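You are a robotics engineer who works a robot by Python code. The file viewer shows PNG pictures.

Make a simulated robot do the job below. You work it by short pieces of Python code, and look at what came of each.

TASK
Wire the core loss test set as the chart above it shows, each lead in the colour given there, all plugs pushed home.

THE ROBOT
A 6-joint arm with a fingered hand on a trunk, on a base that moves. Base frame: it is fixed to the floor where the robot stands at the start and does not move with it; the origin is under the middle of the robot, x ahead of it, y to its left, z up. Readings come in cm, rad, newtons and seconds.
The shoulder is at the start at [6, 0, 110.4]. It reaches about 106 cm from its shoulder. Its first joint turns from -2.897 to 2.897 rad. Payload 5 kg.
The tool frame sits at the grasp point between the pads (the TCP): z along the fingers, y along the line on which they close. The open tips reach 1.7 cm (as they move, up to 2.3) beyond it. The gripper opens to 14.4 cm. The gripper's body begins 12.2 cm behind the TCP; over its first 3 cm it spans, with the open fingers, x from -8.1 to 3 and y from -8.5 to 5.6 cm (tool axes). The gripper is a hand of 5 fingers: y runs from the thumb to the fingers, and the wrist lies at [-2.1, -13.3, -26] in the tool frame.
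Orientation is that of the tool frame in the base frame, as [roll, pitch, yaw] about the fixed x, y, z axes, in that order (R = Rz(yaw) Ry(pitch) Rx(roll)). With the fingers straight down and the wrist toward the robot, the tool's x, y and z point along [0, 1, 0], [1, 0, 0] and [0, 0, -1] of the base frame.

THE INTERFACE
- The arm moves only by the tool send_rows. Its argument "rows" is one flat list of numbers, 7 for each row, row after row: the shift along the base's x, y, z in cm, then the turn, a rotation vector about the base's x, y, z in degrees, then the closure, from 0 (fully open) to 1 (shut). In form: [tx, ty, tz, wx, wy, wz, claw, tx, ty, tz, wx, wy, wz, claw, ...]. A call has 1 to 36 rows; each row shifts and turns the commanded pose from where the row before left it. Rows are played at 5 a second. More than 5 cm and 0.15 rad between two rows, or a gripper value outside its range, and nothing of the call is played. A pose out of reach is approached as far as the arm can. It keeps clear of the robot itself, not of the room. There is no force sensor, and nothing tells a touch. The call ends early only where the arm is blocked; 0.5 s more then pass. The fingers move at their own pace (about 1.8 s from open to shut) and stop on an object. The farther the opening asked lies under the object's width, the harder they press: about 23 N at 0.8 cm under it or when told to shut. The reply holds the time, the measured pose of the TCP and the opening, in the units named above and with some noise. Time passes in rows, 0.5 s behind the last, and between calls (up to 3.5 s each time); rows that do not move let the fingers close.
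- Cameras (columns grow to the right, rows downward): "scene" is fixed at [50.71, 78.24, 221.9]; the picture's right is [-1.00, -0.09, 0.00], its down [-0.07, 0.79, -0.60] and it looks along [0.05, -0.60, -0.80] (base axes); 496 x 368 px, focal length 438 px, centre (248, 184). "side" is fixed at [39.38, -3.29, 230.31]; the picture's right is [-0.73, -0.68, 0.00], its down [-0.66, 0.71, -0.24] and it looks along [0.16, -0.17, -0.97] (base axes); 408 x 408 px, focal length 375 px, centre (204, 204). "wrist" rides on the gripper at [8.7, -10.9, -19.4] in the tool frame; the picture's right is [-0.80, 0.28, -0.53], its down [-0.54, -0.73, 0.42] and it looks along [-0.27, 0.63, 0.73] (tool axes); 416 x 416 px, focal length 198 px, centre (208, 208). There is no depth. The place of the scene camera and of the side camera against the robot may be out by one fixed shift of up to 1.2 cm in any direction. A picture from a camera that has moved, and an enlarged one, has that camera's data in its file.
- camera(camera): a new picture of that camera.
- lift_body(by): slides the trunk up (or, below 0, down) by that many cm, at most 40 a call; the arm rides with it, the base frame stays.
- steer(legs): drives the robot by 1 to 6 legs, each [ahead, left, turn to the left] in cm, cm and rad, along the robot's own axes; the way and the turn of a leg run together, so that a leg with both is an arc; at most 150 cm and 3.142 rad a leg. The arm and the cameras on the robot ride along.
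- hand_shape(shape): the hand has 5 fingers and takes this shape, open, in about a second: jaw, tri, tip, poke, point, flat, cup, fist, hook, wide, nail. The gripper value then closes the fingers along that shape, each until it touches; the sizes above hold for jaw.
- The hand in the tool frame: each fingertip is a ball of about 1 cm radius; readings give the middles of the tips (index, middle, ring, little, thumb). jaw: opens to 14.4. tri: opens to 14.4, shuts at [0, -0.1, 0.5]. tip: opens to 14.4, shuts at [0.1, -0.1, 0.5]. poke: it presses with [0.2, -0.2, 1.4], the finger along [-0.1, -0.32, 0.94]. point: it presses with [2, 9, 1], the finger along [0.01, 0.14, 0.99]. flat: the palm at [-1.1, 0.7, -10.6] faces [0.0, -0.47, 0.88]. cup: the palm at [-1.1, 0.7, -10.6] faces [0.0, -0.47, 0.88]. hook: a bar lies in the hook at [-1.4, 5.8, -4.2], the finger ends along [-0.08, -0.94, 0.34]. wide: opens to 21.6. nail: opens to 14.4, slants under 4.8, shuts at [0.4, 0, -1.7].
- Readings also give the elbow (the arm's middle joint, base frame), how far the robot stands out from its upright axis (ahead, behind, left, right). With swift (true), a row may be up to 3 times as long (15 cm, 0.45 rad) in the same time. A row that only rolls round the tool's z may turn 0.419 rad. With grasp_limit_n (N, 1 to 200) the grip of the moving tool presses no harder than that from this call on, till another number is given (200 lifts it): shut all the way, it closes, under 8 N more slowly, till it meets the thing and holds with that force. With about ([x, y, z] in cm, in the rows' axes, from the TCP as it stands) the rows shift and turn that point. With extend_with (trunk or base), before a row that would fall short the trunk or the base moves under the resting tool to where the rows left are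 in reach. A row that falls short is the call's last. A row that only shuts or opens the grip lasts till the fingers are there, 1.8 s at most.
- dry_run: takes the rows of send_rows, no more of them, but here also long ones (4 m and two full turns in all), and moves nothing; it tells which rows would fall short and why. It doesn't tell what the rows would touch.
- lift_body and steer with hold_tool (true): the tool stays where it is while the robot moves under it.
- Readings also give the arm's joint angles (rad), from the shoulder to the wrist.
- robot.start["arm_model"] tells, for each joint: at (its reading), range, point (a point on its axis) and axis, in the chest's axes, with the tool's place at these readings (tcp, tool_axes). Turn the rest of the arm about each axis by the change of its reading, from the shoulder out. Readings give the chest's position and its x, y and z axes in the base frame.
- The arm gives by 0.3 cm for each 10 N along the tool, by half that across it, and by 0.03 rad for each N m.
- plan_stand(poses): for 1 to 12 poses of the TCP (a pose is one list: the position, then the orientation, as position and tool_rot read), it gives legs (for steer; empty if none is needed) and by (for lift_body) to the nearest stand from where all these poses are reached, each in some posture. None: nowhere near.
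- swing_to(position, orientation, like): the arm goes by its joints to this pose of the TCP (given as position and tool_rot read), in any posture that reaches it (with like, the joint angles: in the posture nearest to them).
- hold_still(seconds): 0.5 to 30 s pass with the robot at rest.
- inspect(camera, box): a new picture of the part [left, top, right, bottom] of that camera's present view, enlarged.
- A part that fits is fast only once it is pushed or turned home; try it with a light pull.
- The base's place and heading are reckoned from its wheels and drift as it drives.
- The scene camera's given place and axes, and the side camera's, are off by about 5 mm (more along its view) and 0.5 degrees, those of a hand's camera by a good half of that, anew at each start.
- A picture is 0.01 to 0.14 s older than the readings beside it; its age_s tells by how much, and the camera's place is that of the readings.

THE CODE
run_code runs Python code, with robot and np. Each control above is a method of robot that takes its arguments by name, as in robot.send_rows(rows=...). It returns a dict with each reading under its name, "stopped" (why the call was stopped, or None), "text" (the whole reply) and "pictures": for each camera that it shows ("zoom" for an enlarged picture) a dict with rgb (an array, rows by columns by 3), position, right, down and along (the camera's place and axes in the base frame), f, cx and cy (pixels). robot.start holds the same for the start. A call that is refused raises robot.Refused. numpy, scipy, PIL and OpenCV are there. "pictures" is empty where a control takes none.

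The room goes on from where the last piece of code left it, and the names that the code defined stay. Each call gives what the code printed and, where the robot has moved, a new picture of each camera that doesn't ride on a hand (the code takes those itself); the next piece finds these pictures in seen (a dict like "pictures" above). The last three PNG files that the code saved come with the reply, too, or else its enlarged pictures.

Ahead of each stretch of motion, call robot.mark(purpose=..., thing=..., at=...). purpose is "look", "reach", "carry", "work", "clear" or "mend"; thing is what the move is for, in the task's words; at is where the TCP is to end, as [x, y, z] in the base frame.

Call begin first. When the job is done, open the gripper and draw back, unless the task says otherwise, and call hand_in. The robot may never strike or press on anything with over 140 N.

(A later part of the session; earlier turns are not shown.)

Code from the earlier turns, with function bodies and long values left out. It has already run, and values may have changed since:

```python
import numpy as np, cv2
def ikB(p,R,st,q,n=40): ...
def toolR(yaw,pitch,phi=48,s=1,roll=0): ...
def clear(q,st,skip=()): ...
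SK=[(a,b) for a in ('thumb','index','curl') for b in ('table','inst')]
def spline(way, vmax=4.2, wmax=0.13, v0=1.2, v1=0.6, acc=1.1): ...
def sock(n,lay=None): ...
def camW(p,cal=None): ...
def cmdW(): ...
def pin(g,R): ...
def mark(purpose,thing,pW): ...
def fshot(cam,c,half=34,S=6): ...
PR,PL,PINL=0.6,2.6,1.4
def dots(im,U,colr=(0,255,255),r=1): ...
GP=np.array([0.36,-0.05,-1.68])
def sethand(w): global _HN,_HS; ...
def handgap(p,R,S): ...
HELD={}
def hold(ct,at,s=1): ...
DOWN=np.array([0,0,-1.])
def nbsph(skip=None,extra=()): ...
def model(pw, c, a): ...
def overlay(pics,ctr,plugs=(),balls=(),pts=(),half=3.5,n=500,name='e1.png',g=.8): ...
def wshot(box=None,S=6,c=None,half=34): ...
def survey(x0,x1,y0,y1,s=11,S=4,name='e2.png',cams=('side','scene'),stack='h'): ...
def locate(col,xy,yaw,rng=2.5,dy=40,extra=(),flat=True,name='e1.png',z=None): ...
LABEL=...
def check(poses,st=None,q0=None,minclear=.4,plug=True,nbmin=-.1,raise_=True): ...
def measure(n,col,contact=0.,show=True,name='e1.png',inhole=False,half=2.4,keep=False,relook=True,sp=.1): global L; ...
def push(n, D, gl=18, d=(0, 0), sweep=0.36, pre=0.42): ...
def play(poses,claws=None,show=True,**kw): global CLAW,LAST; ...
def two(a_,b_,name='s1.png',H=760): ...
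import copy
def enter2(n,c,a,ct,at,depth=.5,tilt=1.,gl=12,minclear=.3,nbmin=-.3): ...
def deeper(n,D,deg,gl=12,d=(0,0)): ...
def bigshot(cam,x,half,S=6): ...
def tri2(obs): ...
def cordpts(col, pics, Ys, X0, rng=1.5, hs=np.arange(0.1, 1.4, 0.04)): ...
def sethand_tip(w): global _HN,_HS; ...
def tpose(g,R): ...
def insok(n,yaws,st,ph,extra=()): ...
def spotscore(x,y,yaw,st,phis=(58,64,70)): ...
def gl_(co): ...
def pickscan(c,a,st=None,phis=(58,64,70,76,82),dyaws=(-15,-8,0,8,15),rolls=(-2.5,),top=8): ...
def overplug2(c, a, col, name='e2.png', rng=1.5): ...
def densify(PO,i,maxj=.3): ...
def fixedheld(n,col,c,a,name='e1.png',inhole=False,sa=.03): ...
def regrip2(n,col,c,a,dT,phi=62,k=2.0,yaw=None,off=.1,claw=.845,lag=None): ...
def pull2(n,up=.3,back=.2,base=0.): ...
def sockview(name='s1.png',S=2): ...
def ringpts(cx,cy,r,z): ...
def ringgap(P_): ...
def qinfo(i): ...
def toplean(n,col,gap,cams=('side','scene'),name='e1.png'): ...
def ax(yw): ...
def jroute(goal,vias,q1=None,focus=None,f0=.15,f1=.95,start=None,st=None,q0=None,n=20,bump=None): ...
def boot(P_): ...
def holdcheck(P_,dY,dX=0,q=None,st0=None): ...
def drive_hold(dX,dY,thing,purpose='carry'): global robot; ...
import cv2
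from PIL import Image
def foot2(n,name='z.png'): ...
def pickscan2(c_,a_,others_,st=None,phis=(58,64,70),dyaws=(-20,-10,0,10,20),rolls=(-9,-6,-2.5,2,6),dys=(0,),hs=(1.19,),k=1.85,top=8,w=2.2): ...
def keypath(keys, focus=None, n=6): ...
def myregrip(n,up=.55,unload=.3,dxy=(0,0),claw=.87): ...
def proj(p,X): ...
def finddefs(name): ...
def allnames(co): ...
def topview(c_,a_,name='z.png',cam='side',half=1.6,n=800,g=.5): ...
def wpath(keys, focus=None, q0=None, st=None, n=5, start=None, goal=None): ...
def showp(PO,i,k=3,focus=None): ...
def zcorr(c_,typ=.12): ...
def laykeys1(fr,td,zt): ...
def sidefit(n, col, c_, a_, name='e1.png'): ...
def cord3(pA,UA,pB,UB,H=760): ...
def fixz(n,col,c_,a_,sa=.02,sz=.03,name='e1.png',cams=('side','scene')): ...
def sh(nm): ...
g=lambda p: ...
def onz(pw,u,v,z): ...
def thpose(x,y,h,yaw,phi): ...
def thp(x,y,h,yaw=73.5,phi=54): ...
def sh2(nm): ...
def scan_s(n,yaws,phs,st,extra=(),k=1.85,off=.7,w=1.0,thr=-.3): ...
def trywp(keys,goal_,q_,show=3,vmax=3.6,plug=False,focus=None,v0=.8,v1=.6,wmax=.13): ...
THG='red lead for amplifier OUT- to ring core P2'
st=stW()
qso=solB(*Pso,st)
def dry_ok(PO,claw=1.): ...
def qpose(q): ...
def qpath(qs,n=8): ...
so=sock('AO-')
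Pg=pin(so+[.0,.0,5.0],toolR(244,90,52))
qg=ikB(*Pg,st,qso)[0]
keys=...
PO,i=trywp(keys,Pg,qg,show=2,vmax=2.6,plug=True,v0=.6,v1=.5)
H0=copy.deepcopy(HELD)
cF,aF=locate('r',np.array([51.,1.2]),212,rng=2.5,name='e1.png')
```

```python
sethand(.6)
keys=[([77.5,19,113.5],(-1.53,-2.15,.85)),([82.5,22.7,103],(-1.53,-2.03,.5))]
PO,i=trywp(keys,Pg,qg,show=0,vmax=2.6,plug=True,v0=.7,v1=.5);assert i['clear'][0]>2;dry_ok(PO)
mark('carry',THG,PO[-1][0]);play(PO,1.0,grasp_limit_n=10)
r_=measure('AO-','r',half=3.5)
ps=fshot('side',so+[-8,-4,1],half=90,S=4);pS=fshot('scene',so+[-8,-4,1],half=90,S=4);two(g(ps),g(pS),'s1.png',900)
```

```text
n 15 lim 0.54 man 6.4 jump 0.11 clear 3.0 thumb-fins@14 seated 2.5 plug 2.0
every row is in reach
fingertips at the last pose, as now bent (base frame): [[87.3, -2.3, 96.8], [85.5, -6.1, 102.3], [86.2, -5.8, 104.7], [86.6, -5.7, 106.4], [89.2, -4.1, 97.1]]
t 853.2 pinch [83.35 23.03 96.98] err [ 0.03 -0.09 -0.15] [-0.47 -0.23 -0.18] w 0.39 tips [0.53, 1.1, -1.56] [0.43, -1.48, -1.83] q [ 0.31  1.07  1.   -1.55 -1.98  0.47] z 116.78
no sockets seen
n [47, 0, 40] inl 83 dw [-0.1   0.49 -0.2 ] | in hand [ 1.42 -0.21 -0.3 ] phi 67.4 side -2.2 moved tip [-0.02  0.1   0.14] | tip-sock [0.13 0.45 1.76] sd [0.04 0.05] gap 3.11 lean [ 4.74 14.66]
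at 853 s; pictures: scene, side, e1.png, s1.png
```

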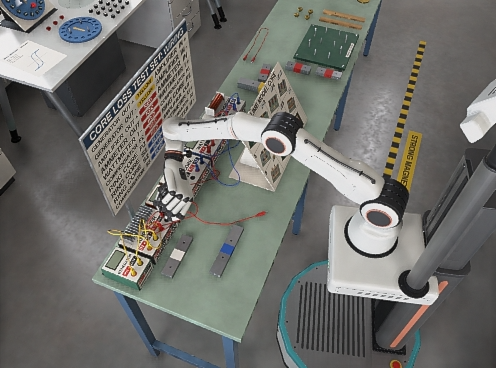

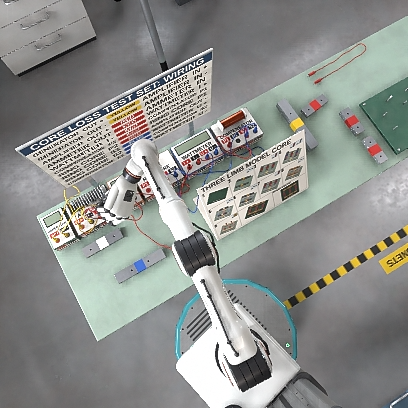

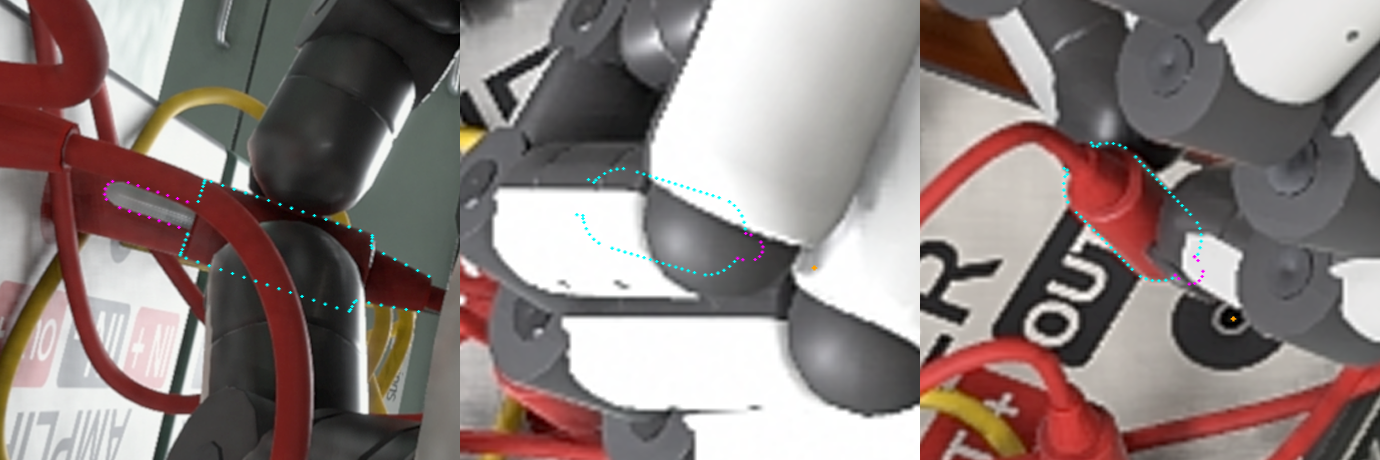

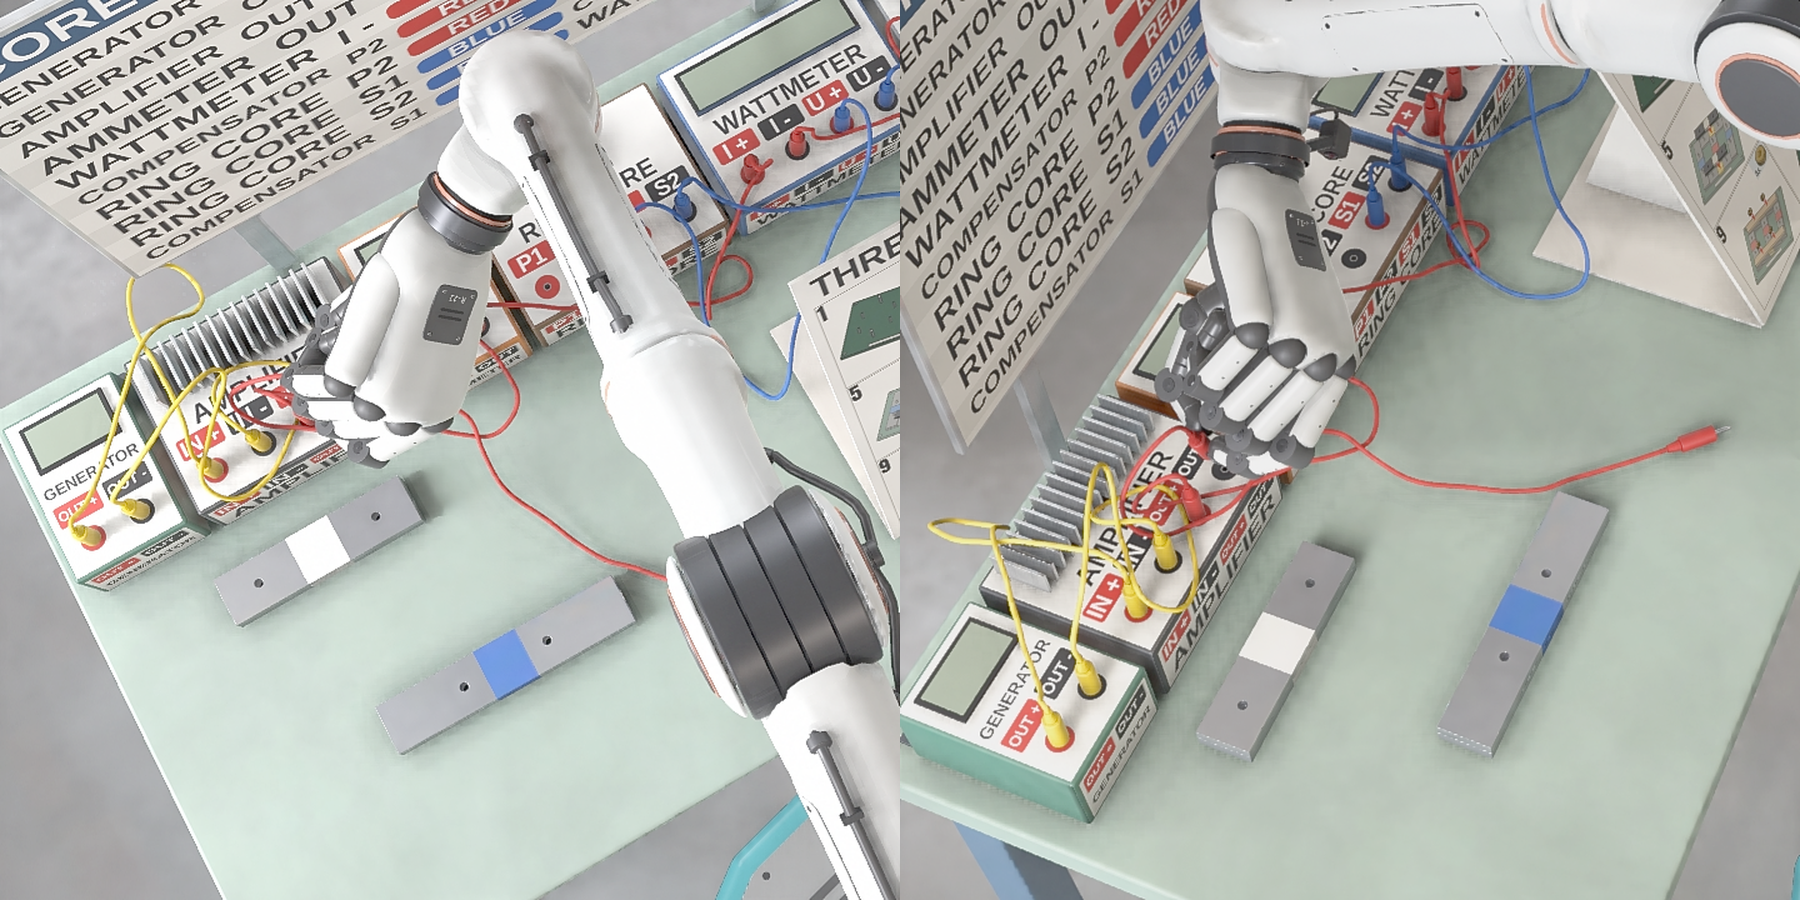

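```python
c,a,ct,at=r_
pW=wshot(c=so+[0,0,1.5],half=60,S=6);pw=camW(pW);im=(255*(pW['rgb']/255.)**.55).astype(np.uint8)
dots(im,proj(pw,np.array([sock(n) for n in ('AO-','AO+','MI','MO','AI-')])),(0,255,0),2)
for n in ('MO','MI','AO+'):
    X_,N_,K_=model(pw,sock(n),DOWN);dots(im,proj(pw,X_[K_!='pin']))
Image.fromarray(cv2.resize(im,(1000,1000),interpolation=cv2.INTER_CUBIC)).save('z.png')
sh2('look');sh2('camtool');sh2('inprior');sh2('straighten');sh2('topview');sh2('sidefit')
```

```text
code43 def look(c,S=2,keep=False,fixed=('side','scene'),socks=True,sig=None,d0=None,rng=.45):
    w=wshot(c=c)
    if socks:
        pw=camW(w);X=np.array([sock(n) for n in names if n not in FULL]+[sock('G+')]);U=proj(pw,X);U=(U+.5-[pw['cx'],pw['cy']])/w['S']+208
        D=np.linalg.norm(X-pw['position'],axis=1);ok=((X-pw['position'])@pw['along']>5)&(U>5).all(1)&(U<411).all(1)&(D<max(50,D.min()+20))
        if ok.any():
            U=U[ok];wf=wshot(box=[*(U.min(0)-16).clip(0,416),*(U.max(0)+16).clip(0,416)],S=S+2 if np.ptp(U,axis=0).max()<170 else S+1);w['full']=wf
            fixview(wf,[w],keep=keep,occ=handnow(w),sig=sig,d0=d0,rng=rng)
    return [w]+[fshot(k,c) for k in fixed]
code32 def camtool(p):
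    # plug-independent tool pose as the (corrected) hand camera gives it
    pw=camW(p);Rc=np.stack([pw['right'],pw['down'],pw['along']],1);R=Rc@MR.T;return pw['position']-R@MP,R
code58 def inprior(p,ct0,at0,sp=.08,sa=(.09,.04)):
    # the plug stays near its last measured place in the hand, but may tip about the pinch line
    t,R=camtool(p);piv=ct0-1.35*at0
    def pr(c,a):
        ct=R.T@(c-t);at=R.T@a;d=ct+((piv-ct)@at)*at-piv;da=at-at0
        return np.r_[d/sp,np.array([da[0],da[2]])/sa[0],da[1]/sa[1]]
    return pr
code139 def straighten(n,c,a,ct,at,k=1.,gl=12,down=.0):
    # turn the hand about the hole, so that the plug keeps its place in the pinch
    so=sock(n);pc,Rc=cmdW();piv=pc+Rc@(ct+(c[2]-so[2]+.2)*at);w=upright(a)*k;m=max(1,int(np.ceil(np.linalg.norm(w)/.05)))
    P=[shifted([0,0,-down*(i+1)/m],w*(i+1)/m,piv) for i in range(m)];sethand(1.);check(P,plug=False,minclear=.1,nbmin=-.7)
    mark('work','plug into '+LABEL[n],P[-1][0]);return play(P,1.0,grasp_limit_n=gl)
code440 def topview(c_,a_,name='z.png',cam='side',half=1.6,n=800,g=.5):
    p=crop(fshot(cam,c_-2.7*a_),c_-2.7*a_,half,n);pw=camW(p);im=(255*(p['rgb']/255.)**g).astype(np.uint8).copy()
    u=np.cross(a_,[1,0,0]);u/=np.linalg.norm(u);v=np.cross(a_,u);th=np.linspace(0,2*np.pi,48)[:,None]
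    for t,r in ((PL,PR),(PL+.95,.29)):dots(im,proj(pw,c_-t*a_+r*(np.cos(th)*u+np.sin(th)*v)))
    m=c_-2.7*a_;U=proj(pw,np.array([m,m+[.1,0,0],m+[0,.1,0]]));print('px per mm X',U[1]-U[0],'Y',U[2]-U[0])
    Image.fromarray(im).save(name)
code459 def sidefit(n,col,c_,a_,name='e1.png'):
    # side camera only, height and lean held
    so_=sock(n);P=[fshot('side',c_-1.3*a_)];pc,Rc=cmdW();ft=np.array(LAST['fingertips']);sethand(ft[0,1]-ft[4,1]-2.0)
    oc=np.vstack([handsph(c_-Rc@HELD['ct'],Rc),bodysph(qnow(),stW())[0]]);oc[:,3]-=.12
    c5,a5=fit2(P,col,c_,a_,occ=oc,prior=lambda c,a:np.r_[(a-a_)[:2]/.004,(c[2]-c_[2])/.01],usepin=False,verbose=False,rng=(.35,.25,.15,.1))
    print('n',[len(o[0]) for o in EDG['obs']],'tip-sock',c5+PINL*a5-so_);return c5,a5
at 853 s; pictures: z.png
```

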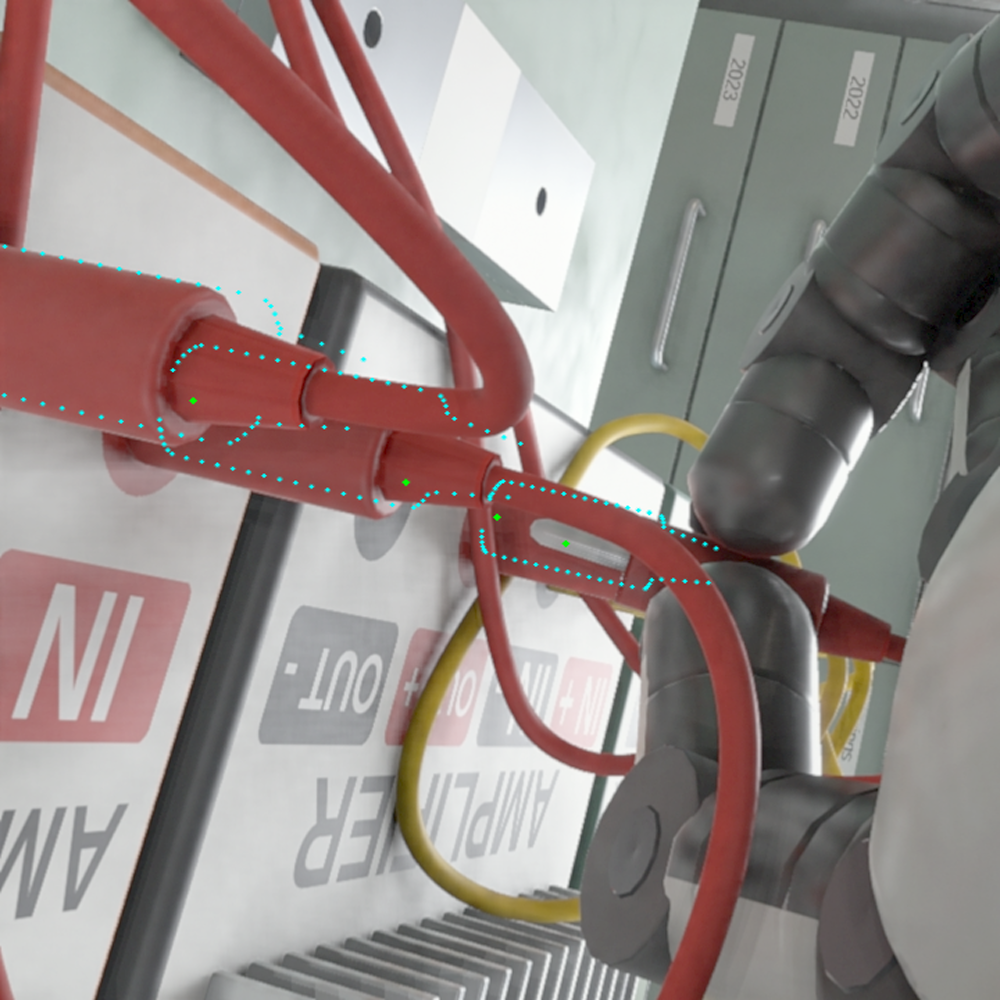

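```python
sethand(.4)
for ph in (58,61,64,67):
  for yw in (226,229,232,235):
    o=[]
    for hh in (2.9,2.2):
        P_=pin(so+[-.3,-.5,hh],toolR(yw,90,ph));q=ikB(*P_,st,qso)[0];gg=handgap(*P_,nbsph());m=min(gg,key=gg.get)
        o.append('%.1f %s-%s nb %.1f %s'%(*clear(q,st,SK),gg[m],m))
    cam=P_[0]+P_[1]@np.array([8.7,-10.9,-19.4])-so
    print(ph,yw,o,'cam',np.round(cam,1),'sight at MI %.2f'%(cam[0]*6.1/-cam[1]))
```

```text
58 226 ['2.9 fore-card nb 0.4 thumb', '2.6 fore-card nb -0.0 thumb'] cam [ -6.  -22.    4.5] sight at MI -1.66
58 229 ['2.9 fore-card nb 0.6 thumb', '2.6 fore-card nb 0.2 thumb'] cam [ -4.9 -22.3   4.5] sight at MI -1.33
58 232 ['3.1 fore-card nb 0.8 thumb', '2.4 cam-inst nb 0.5 thumb'] cam [ -3.7 -22.5   4.5] sight at MI -1.01
58 235 ['3.0 cam-inst nb 0.4 cam', '2.3 cam-inst nb 0.1 cam'] cam [ -2.6 -22.7   4.5] sight at MI -0.69
61 226 ['2.0 fore-card nb 0.2 thumb', '1.8 fore-card nb -0.2 thumb'] cam [ -6.1 -22.1   3.5] sight at MI -1.68
61 229 ['2.0 fore-card nb 0.5 thumb', '1.8 fore-card nb 0.1 thumb'] cam [ -4.9 -22.4   3.5] sight at MI -1.35
61 232 ['2.1 cam-inst nb 0.7 thumb', '1.4 cam-inst nb 0.3 thumb'] cam [ -3.8 -22.6   3.5] sight at MI -1.02
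61 235 ['1.9 cam-inst nb -0.0 cam', '1.2 cam-inst nb -0.1 cam'] cam [ -2.6 -22.7   3.5] sight at MI -0.70
64 226 ['1.2 fore-card nb 0.1 thumb', '1.0 fore-card nb -0.3 thumb'] cam [ -6.1 -22.1   2.5] sight at MI -1.68
64 229 ['1.2 fore-card nb 0.3 thumb', '1.0 fore-card nb -0.1 thumb'] cam [ -5.  -22.4   2.5] sight at MI -1.35
64 232 ['1.1 cam-inst nb 0.6 thumb', '0.4 cam-inst nb 0.2 thumb'] cam [ -3.8 -22.6   2.5] sight at MI -1.03
64 235 ['0.8 cam-inst nb -0.3 cam', '0.1 cam-inst nb -0.4 cam'] cam [ -2.6 -22.8   2.5] sight at MI -0.71
67 226 ['0.5 fore-card nb -0.1 thumb', '0.3 fore-card nb -0.4 thumb'] cam [ -6.1 -22.1   1.4] sight at MI -1.68
67 229 ['0.4 fore-card nb 0.2 thumb', '0.3 fore-card nb -0.2 thumb'] cam [ -5.  -22.4   1.4] sight at MI -1.35
67 232 ['0.1 cam-inst nb 0.4 thumb', '-0.5 cam-inst nb -0.0 thumb'] cam [ -3.8 -22.6   1.4] sight at MI -1.03
67 235 ['-0.3 cam-inst nb -0.4 cam', '-1.0 cam-inst nb -0.4 cam'] cam [ -2.6 -22.8   1.4] sight at MI -0.71
at 853 s; pictures: none, as the robot has not moved
```

```python
hold(ct,at,1);pc,Rc=cmdW();tipT=ct+PINL*at;dT=(c+PINL*a)-(pc+Rc@tipT);print('dT',dT)
def tippose(tipW,yaw,phi):
    R=toolR(yaw,90,phi);return (np.asarray(tipW)-dT-R@tipT,R)
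way=[tippose(so+[.08,.25,1.45],237,55.5),tippose(so+[0,.05,.8],232.5,59),tippose(so+[0,0,.45],231.5,60)]
PO=spline([cmdW()]+way,vmax=1.2,wmax=.06,v0=.6,v1=.35);sethand(.5);i=check(PO,minclear=1.2,plug=False,nbmin=.2);dry_ok(PO)
mark('carry','plug to '+LABEL['AO-'],PO[-1][0]);play(PO,1.0,grasp_limit_n=10)
r_=measure('AO-','r');foot2('AO-')
```

```text
dT [-0.1   0.49 -0.2 ]
n 5 lim 0.94 man 7.1 jump 0.08 clear 2.6 fore-card@4 seated 1.1 plug 9.0
every row is in reach
fingertips at the last pose, as now bent (base frame): [[86.9, -2.6, 95.5], [83.7, -6.4, 100.2], [84.1, -6.5, 102.7], [84.4, -6.6, 104.6], [88.2, -4.9, 95.7]]
t 854.6 pinch [82.93 22.36 95.68] err [-0.02 -0.03 -0.1 ] [-0.41  0.15 -0.28] w 0.26 tips [0.51, 1.03, -1.57] [0.29, -1.45, -1.85] q [ 0.36  0.95  1.33 -1.48 -1.71  0.14] z 116.78
sockets 1 / 1 dvW [-0.17  0.04  0.09] [ 0.14 -0.02  0.27] med 0.6
n [39, 0, 43] inl 78 dw [ 0.1   0.54 -0.12] | in hand [ 1.32 -0.24 -0.19] phi 68.3 side -3.2 moved tip [-0.1  -0.05  0.09] | tip-sock [0.03 0.19 0.71] sd [0.05 0.05] gap 2.10 lean [2.59 8.34]
at 855 s; pictures: scene, side, e1.png, z.png
```

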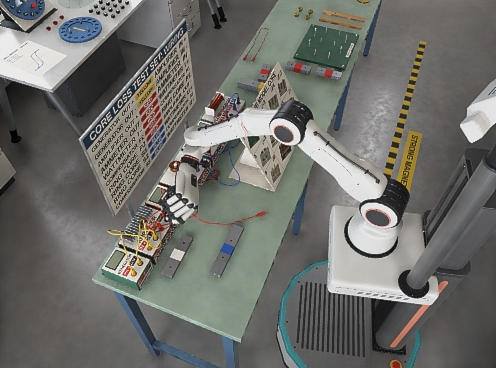

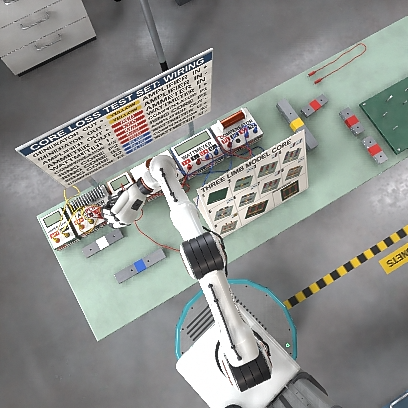

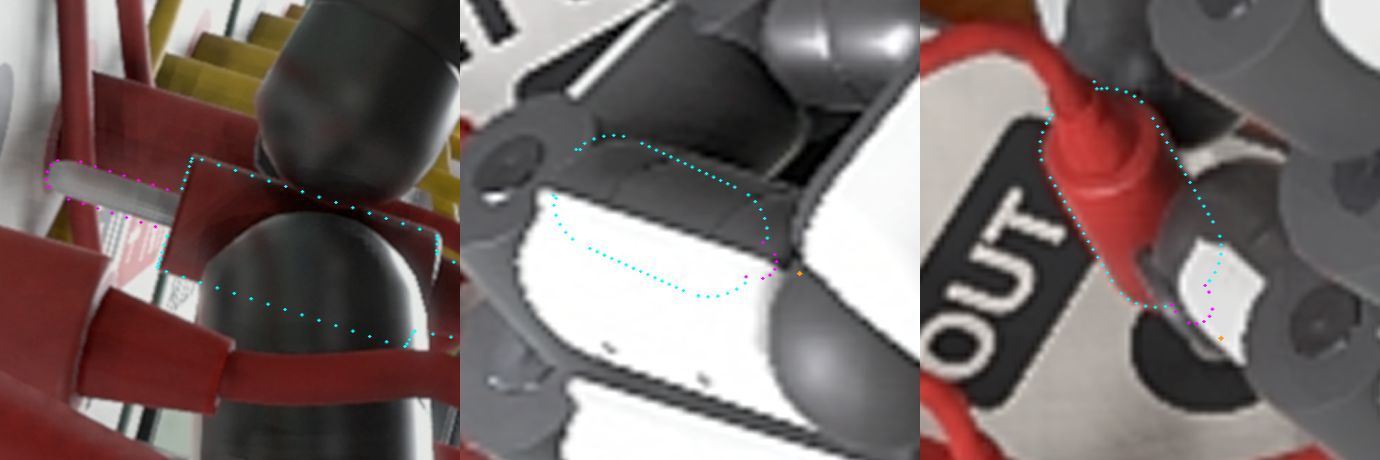

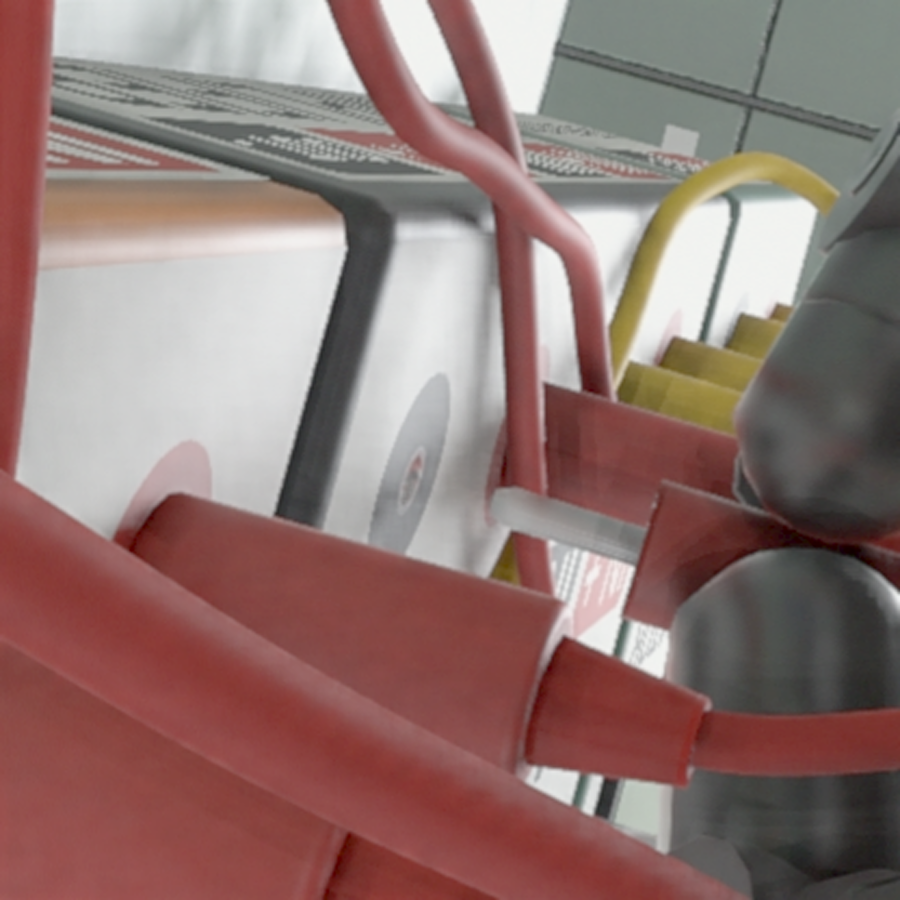

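```python
c,a,ct,at=r_
enter2('AO-',c,a,ct,at,depth=.5,tilt=0.,gl=10,minclear=1.,nbmin=0.)
foot2('AO-')
r_=measure('AO-','r',inhole=True)
```

```text
n 4 lim 1.08 man 9.2 jump 0.01 clear 2.0 fore-card@3 seated 0.5 plug 9.0
t 855.7 pinch [82.92 22.18 94.47] err [ 0.01 -0.03 -0.09] [-0.51  0.02 -0.29] w 0.18 tips [0.51, 1.03, -1.57] [0.21, -1.49, -1.83] q [ 0.37  0.97  1.32 -1.48 -1.71  0.12] z 116.79
sockets 1 / 1 dvW [ 0.09 -0.04 -0.33] [-0.23  0.07 -0.15] med 0.7
n [16, 0, 36] inl 41 dw [0.25 0.01 0.23] | in hand [1.76 0.51 0.05] phi 67.3 side 7.3 moved tip [0.43 1.   0.26] | tip-sock [-0.2  -0.03 -1.22] sd [0.03 0.03] gap 0.16 lean [10.21  1.36]
at 856 s; pictures: scene, side, z.png, e1.png
```

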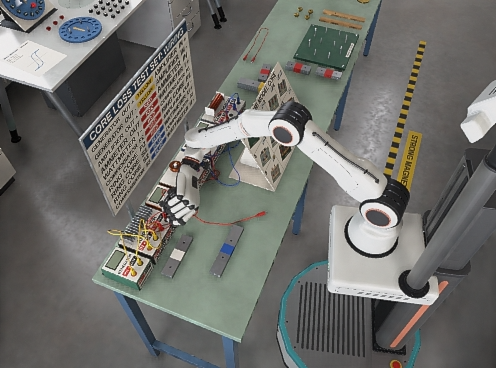

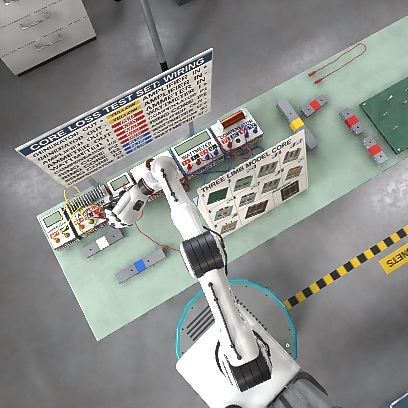

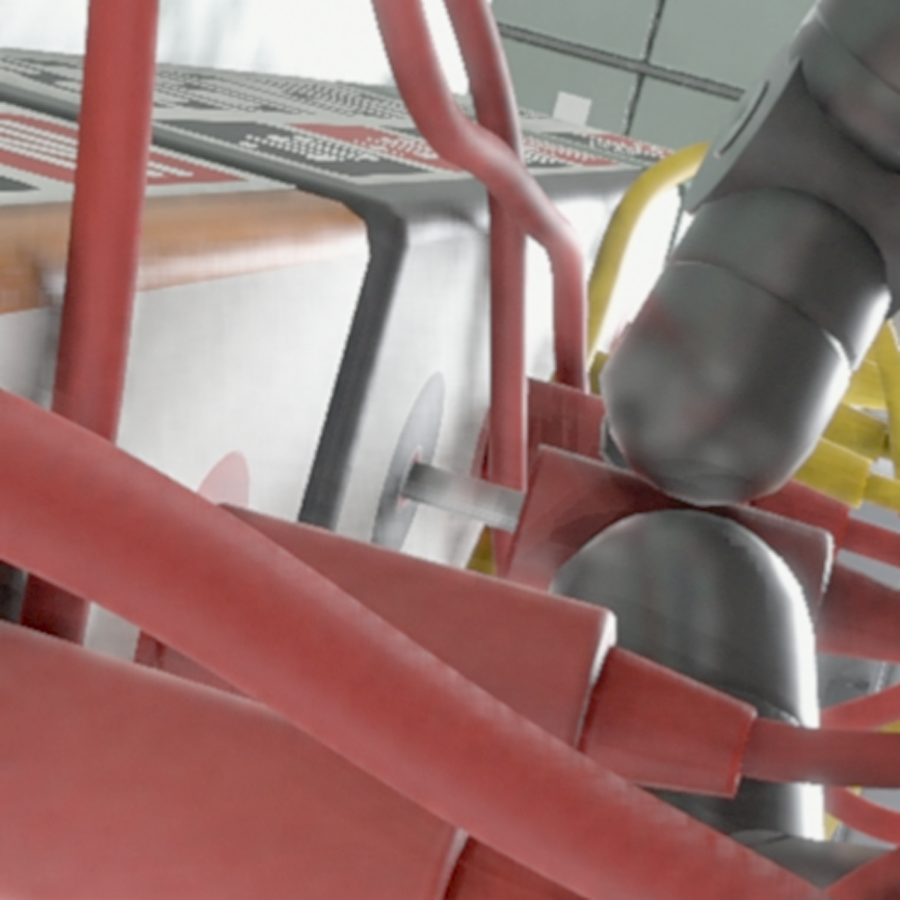

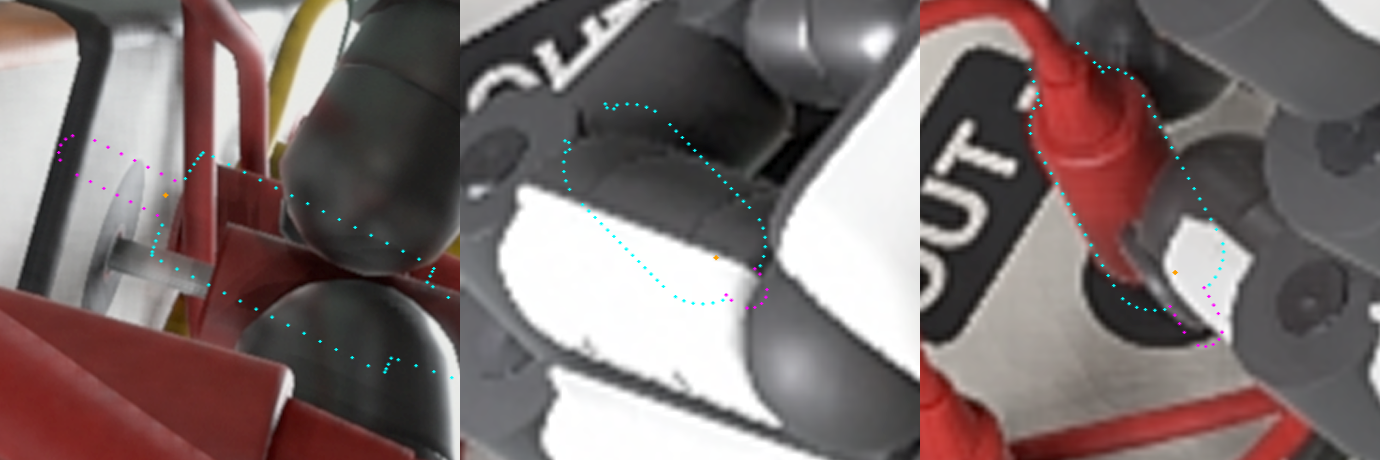

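```python
pc,Rc=cmdW();gp0=pc+Rc@GP;print(gp0-so)
def gpose(d,yaw,phi):return pin(gp0+np.asarray(d,float),toolR(yaw,90,phi))
PO=[gpose([-.06,-.16,-.03],232,58.8),gpose([-.12,-.32,-.12],232.7,57.6),gpose([-.14,-.38,-.3],233.4,56.4),gpose([-.14,-.38,-.5],234,55.5),gpose([-.14,-.38,-.55],234,55.5)]
sethand(.4);i=check(PO,minclear=1.,plug=False,nbmin=-.1);print(handgap(PO[-1][0]+dT,PO[-1][1],nbsph()))
mark('work','plug into '+LABEL['AO-'],PO[-1][0]);play(PO,1.0,grasp_limit_n=12)
foot2('AO-')
pS=fshot('scene',so+[0,0,1],half=10);overlay([pS],so+[0,0,1.5],[(so+[0,0,.45],DOWN)],pts=[so],half=3,n=700,g=.6,name='e1.png');print()
```

```text
[-0.41 -0.92  2.43]
n 5 lim 1.06 man 8.6 jump 0.03 clear 2.2 fore-card@0 seated 0.4 plug 9.0
{'palm': 4.34, 'thumb': 0.2, 'index': 2.76, 'curl': 2.67, 'cam': 0.86}
t 857.0 pinch [82.77 21.87 94.1 ] err [-0.01  0.05  0.09] [-0.17  0.02 -0.21] w 0.22 tips [0.51, 1.03, -1.57] [0.21, -1.49, -1.83] q [ 0.36  0.99  1.25 -1.54 -1.74  0.23] z 116.78
at 857 s; pictures: scene, side, z.png, e1.png
```

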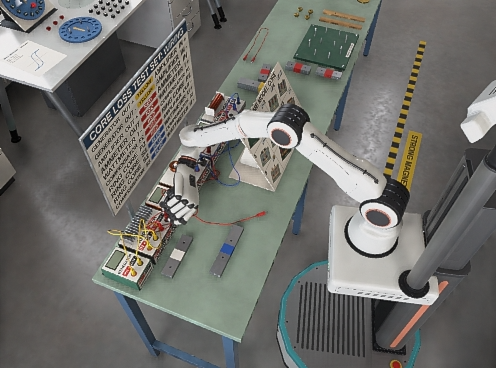

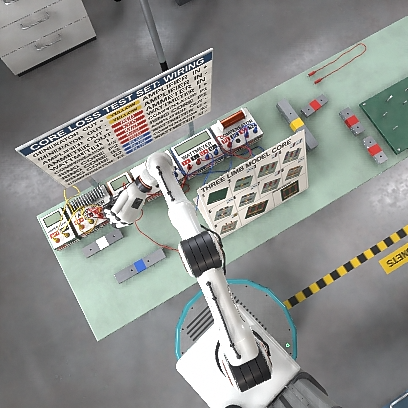

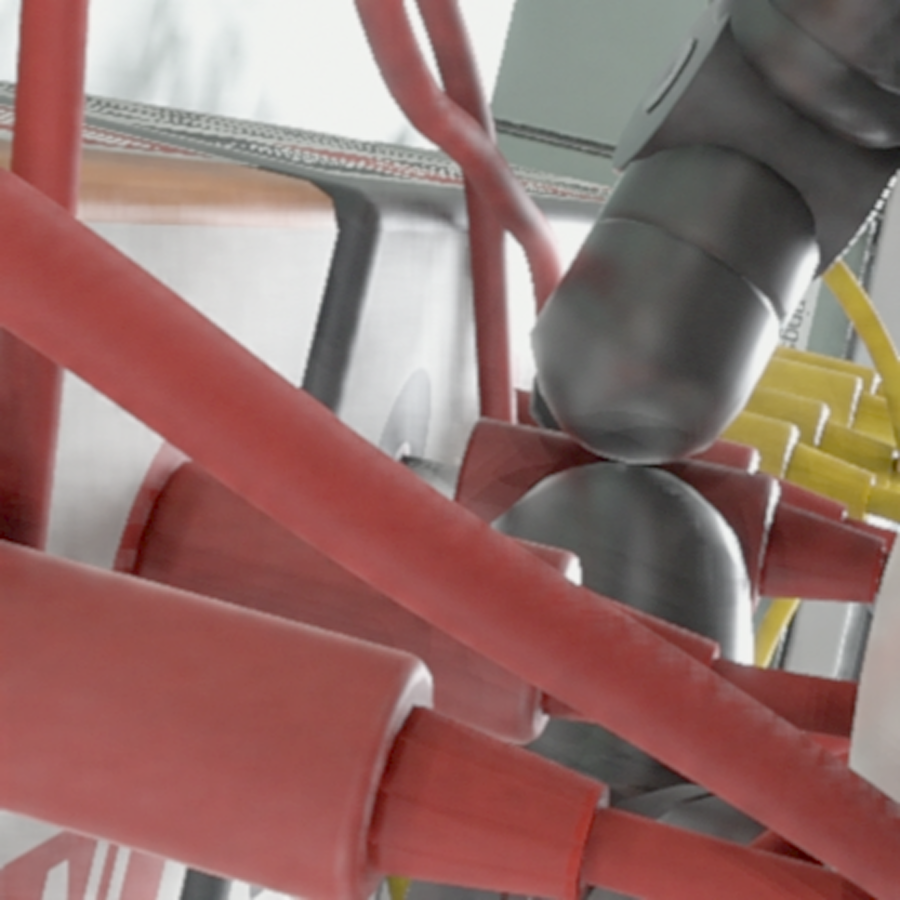

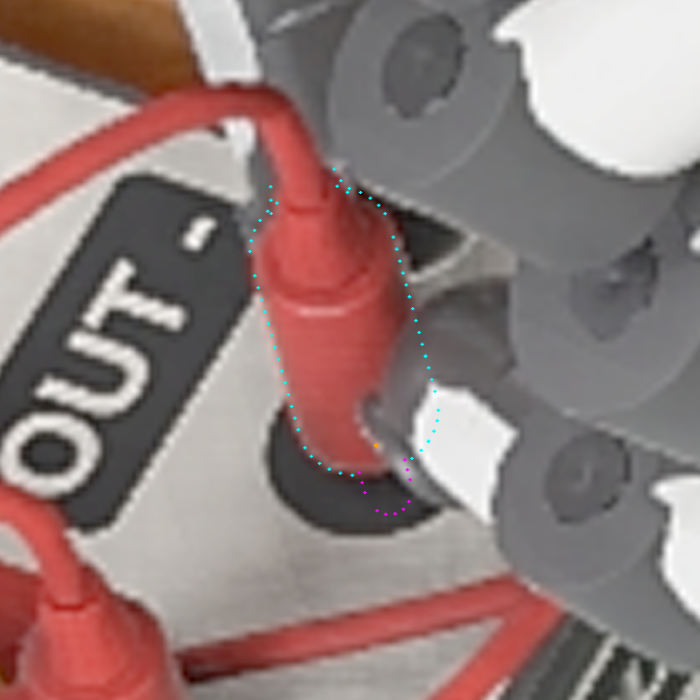

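```python
pc,Rc=cmdW();gp0=pc+Rc@GP;fw=np.array([np.cos(np.radians(54)),np.sin(np.radians(54)),0])
PO=[gpose([0,0,.12],234,55.5),gpose([0,0,.2],234,55.5),gpose(fw*.3+[0,0,.5],234.5,56),gpose(fw*.72+[0,0,.75],235,56.5),gpose(fw*.72+[0,0,.75],235,56.5)]
sethand(2.2);i=check(PO,minclear=1.,plug=False,nbmin=-.3,raise_=False)
for P_ in PO[1:4]:print(handgap(P_[0]+dT,P_[1],nbsph()))
sethand(1.4)
for P_ in PO[1:4]:print(handgap(P_[0]+dT,P_[1],nbsph()))
sethand(.5);P_=(PO[-1][0]+dT-[0,0,.5],PO[-1][1]);print(handgap(*P_,nbsph()))
```

```text
n 5 lim 1.05 man 8.4 jump 0.02 clear 2.9 thumb-fins@3 seated 0.5 plug 9.0
{'palm': 4.49, 'thumb': 0.78, 'index': 2.63, 'curl': 2.79, 'cam': 0.95}
{'palm': 4.48, 'thumb': 1.05, 'index': 2.33, 'curl': 3.0, 'cam': 0.7}
{'palm': 4.33, 'thumb': 1.39, 'index': 1.92, 'curl': 3.23, 'cam': 0.42}
{'palm': 4.49, 'thumb': 0.56, 'index': 2.66, 'curl': 2.79, 'cam': 0.95}
{'palm': 4.48, 'thumb': 0.85, 'index': 2.37, 'curl': 3.0, 'cam': 0.7}
{'palm': 4.33, 'thumb': 1.2, 'index': 1.96, 'curl': 3.23, 'cam': 0.42}
{'palm': 4.06, 'thumb': 0.76, 'index': 2.07, 'curl': 2.91, 'cam': 0.13}
at 857 s; pictures: none, as the robot has not moved
```

```python
PO=[gpose([0,0,.12],234,55.5),gpose([0,0,.2],234,55.5),gpose([0,0,.2],234,55.5),gpose(fw*.3+[0,0,.5],233.5,55.3),gpose(fw*.72+[0,0,.75],233,55),gpose(fw*.72+[0,0,.75],233,55)]
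sethand(.5);print(handgap(PO[-1][0]+dT-[0,0,.5],PO[-1][1],nbsph()))
mark('work','plug in '+LABEL['AO-'],PO[-1][0]);play(PO,[1,.86,.86,.86,.86,.86],grasp_limit_n=8,show=False);play([PO[-1]]*2,1.0,grasp_limit_n=10)
foot2('AO-')
pS=fshot('scene',so+[0,0,1],half=10);overlay([pS],so+[0,0,1.5],[(so+[0,0,.45],DOWN)],pts=[so],half=3,n=700,g=.6,name='e1.png');print()
```

```text
{'palm': 4.27, 'thumb': 0.66, 'index': 2.01, 'curl': 3.08, 'cam': 1.08}
t 860.6 pinch [83.23 22.32 94.62] err [ 0.03 -0.08 -0.14] [-0.43  0.18 -0.  ] w 0.63 tips [0.51, 0.95, -1.64] [0.23, -1.72, -1.79] q [ 0.34  0.98  1.25 -1.55 -1.72  0.25] z 116.77
at 861 s; pictures: scene, side, z.png, e1.png
```

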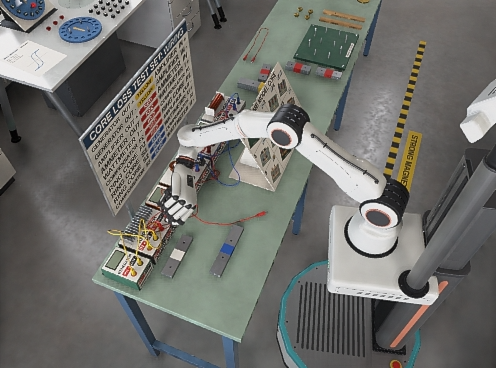

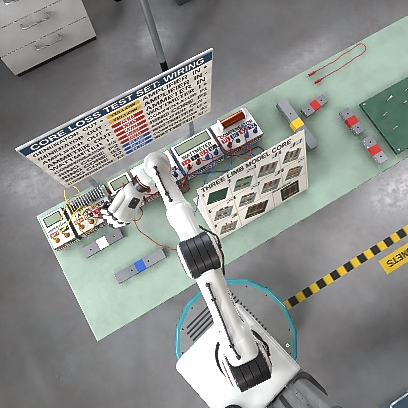

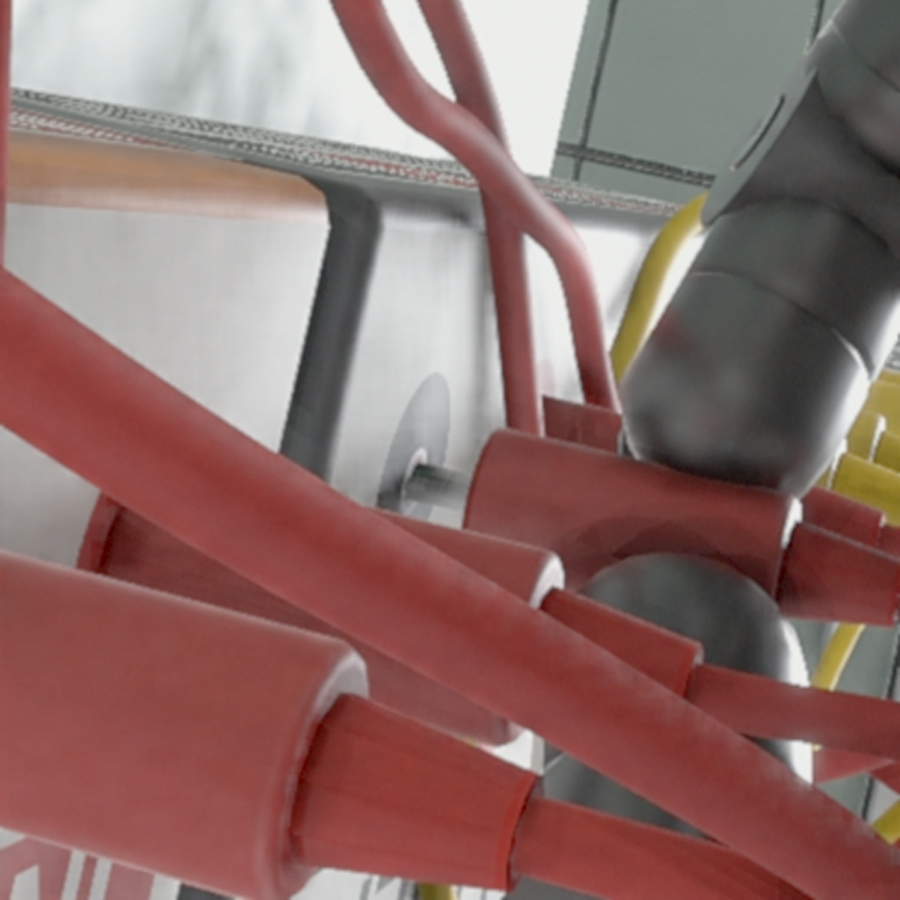

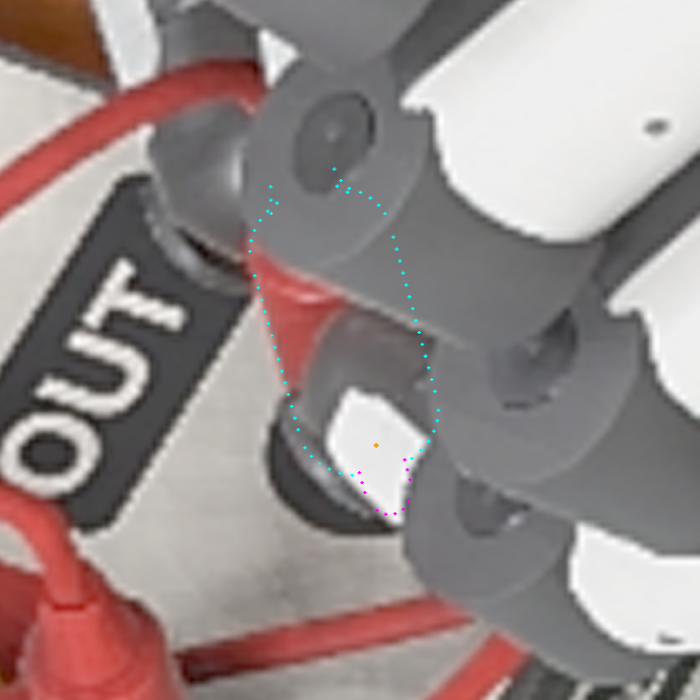

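```python
push('AO-',.65,gl=21,sweep=.25,pre=.5)
foot2('AO-')
pS=fshot('scene',so+[0,0,1],half=10);overlay([pS],so+[0,0,1.5],[(so,DOWN)],pts=[so],half=3,n=700,g=.6,name='e1.png');print()
```

```text
t 862.2 pinch [83.38 22.28 93.92] err [-0.02  0.03  0.3 ] [-0.69  0.12 -0.05] w 0.44 tips [0.57, 1.08, -1.55] [0.17, -1.69, -1.83] q [ 0.34  1.    1.23 -1.56 -1.72  0.25] z 116.76
at 862 s; pictures: scene, side, z.png, e1.png
```

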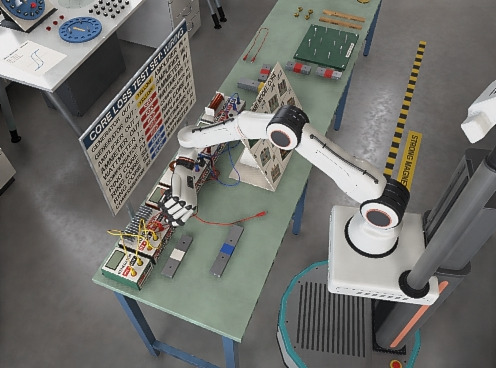

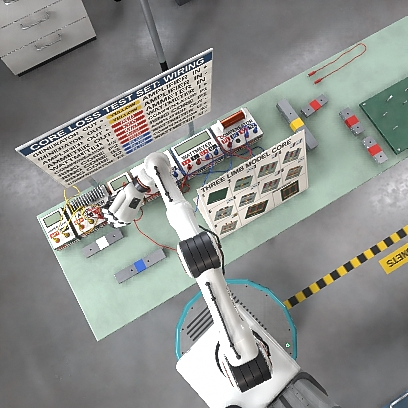

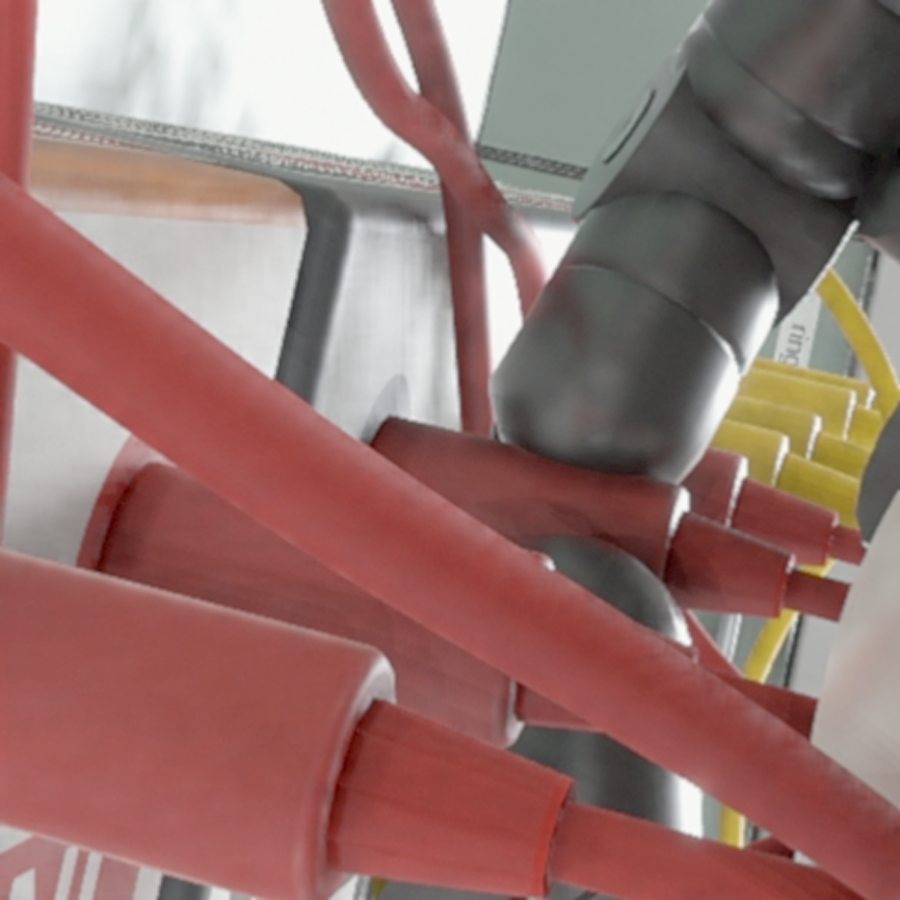

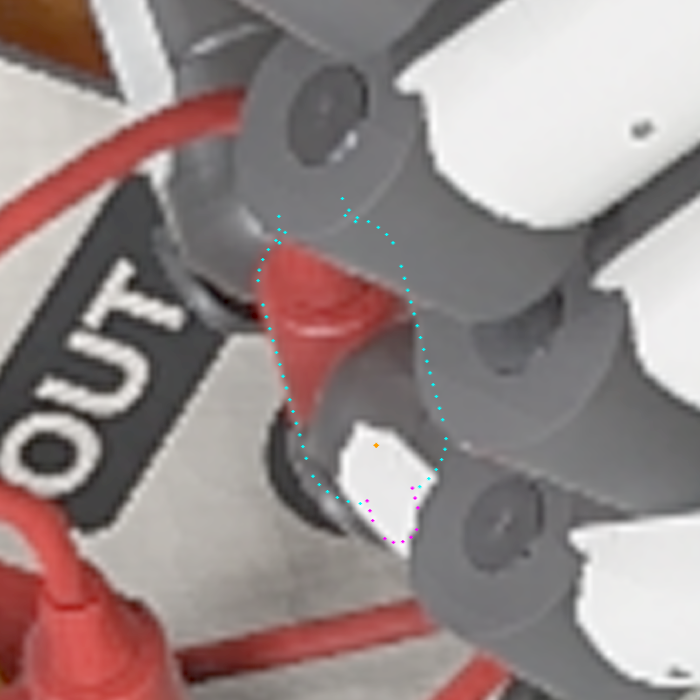

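```python
pull2('AO-',base=-.12)
foot2('AO-')
```

```text
t 863.3 pinch [83.34 22.33 94.09] err [ 0.09 -0.05 -0.24] [-0.58  0.08 -0.06] w 0.35 tips [0.51, 1.1, -1.51] [0.34, -1.72, -1.71] q [ 0.34  0.99  1.24 -1.55 -1.72  0.24] z 116.78
at 863 s; pictures: scene, side, z.png
```

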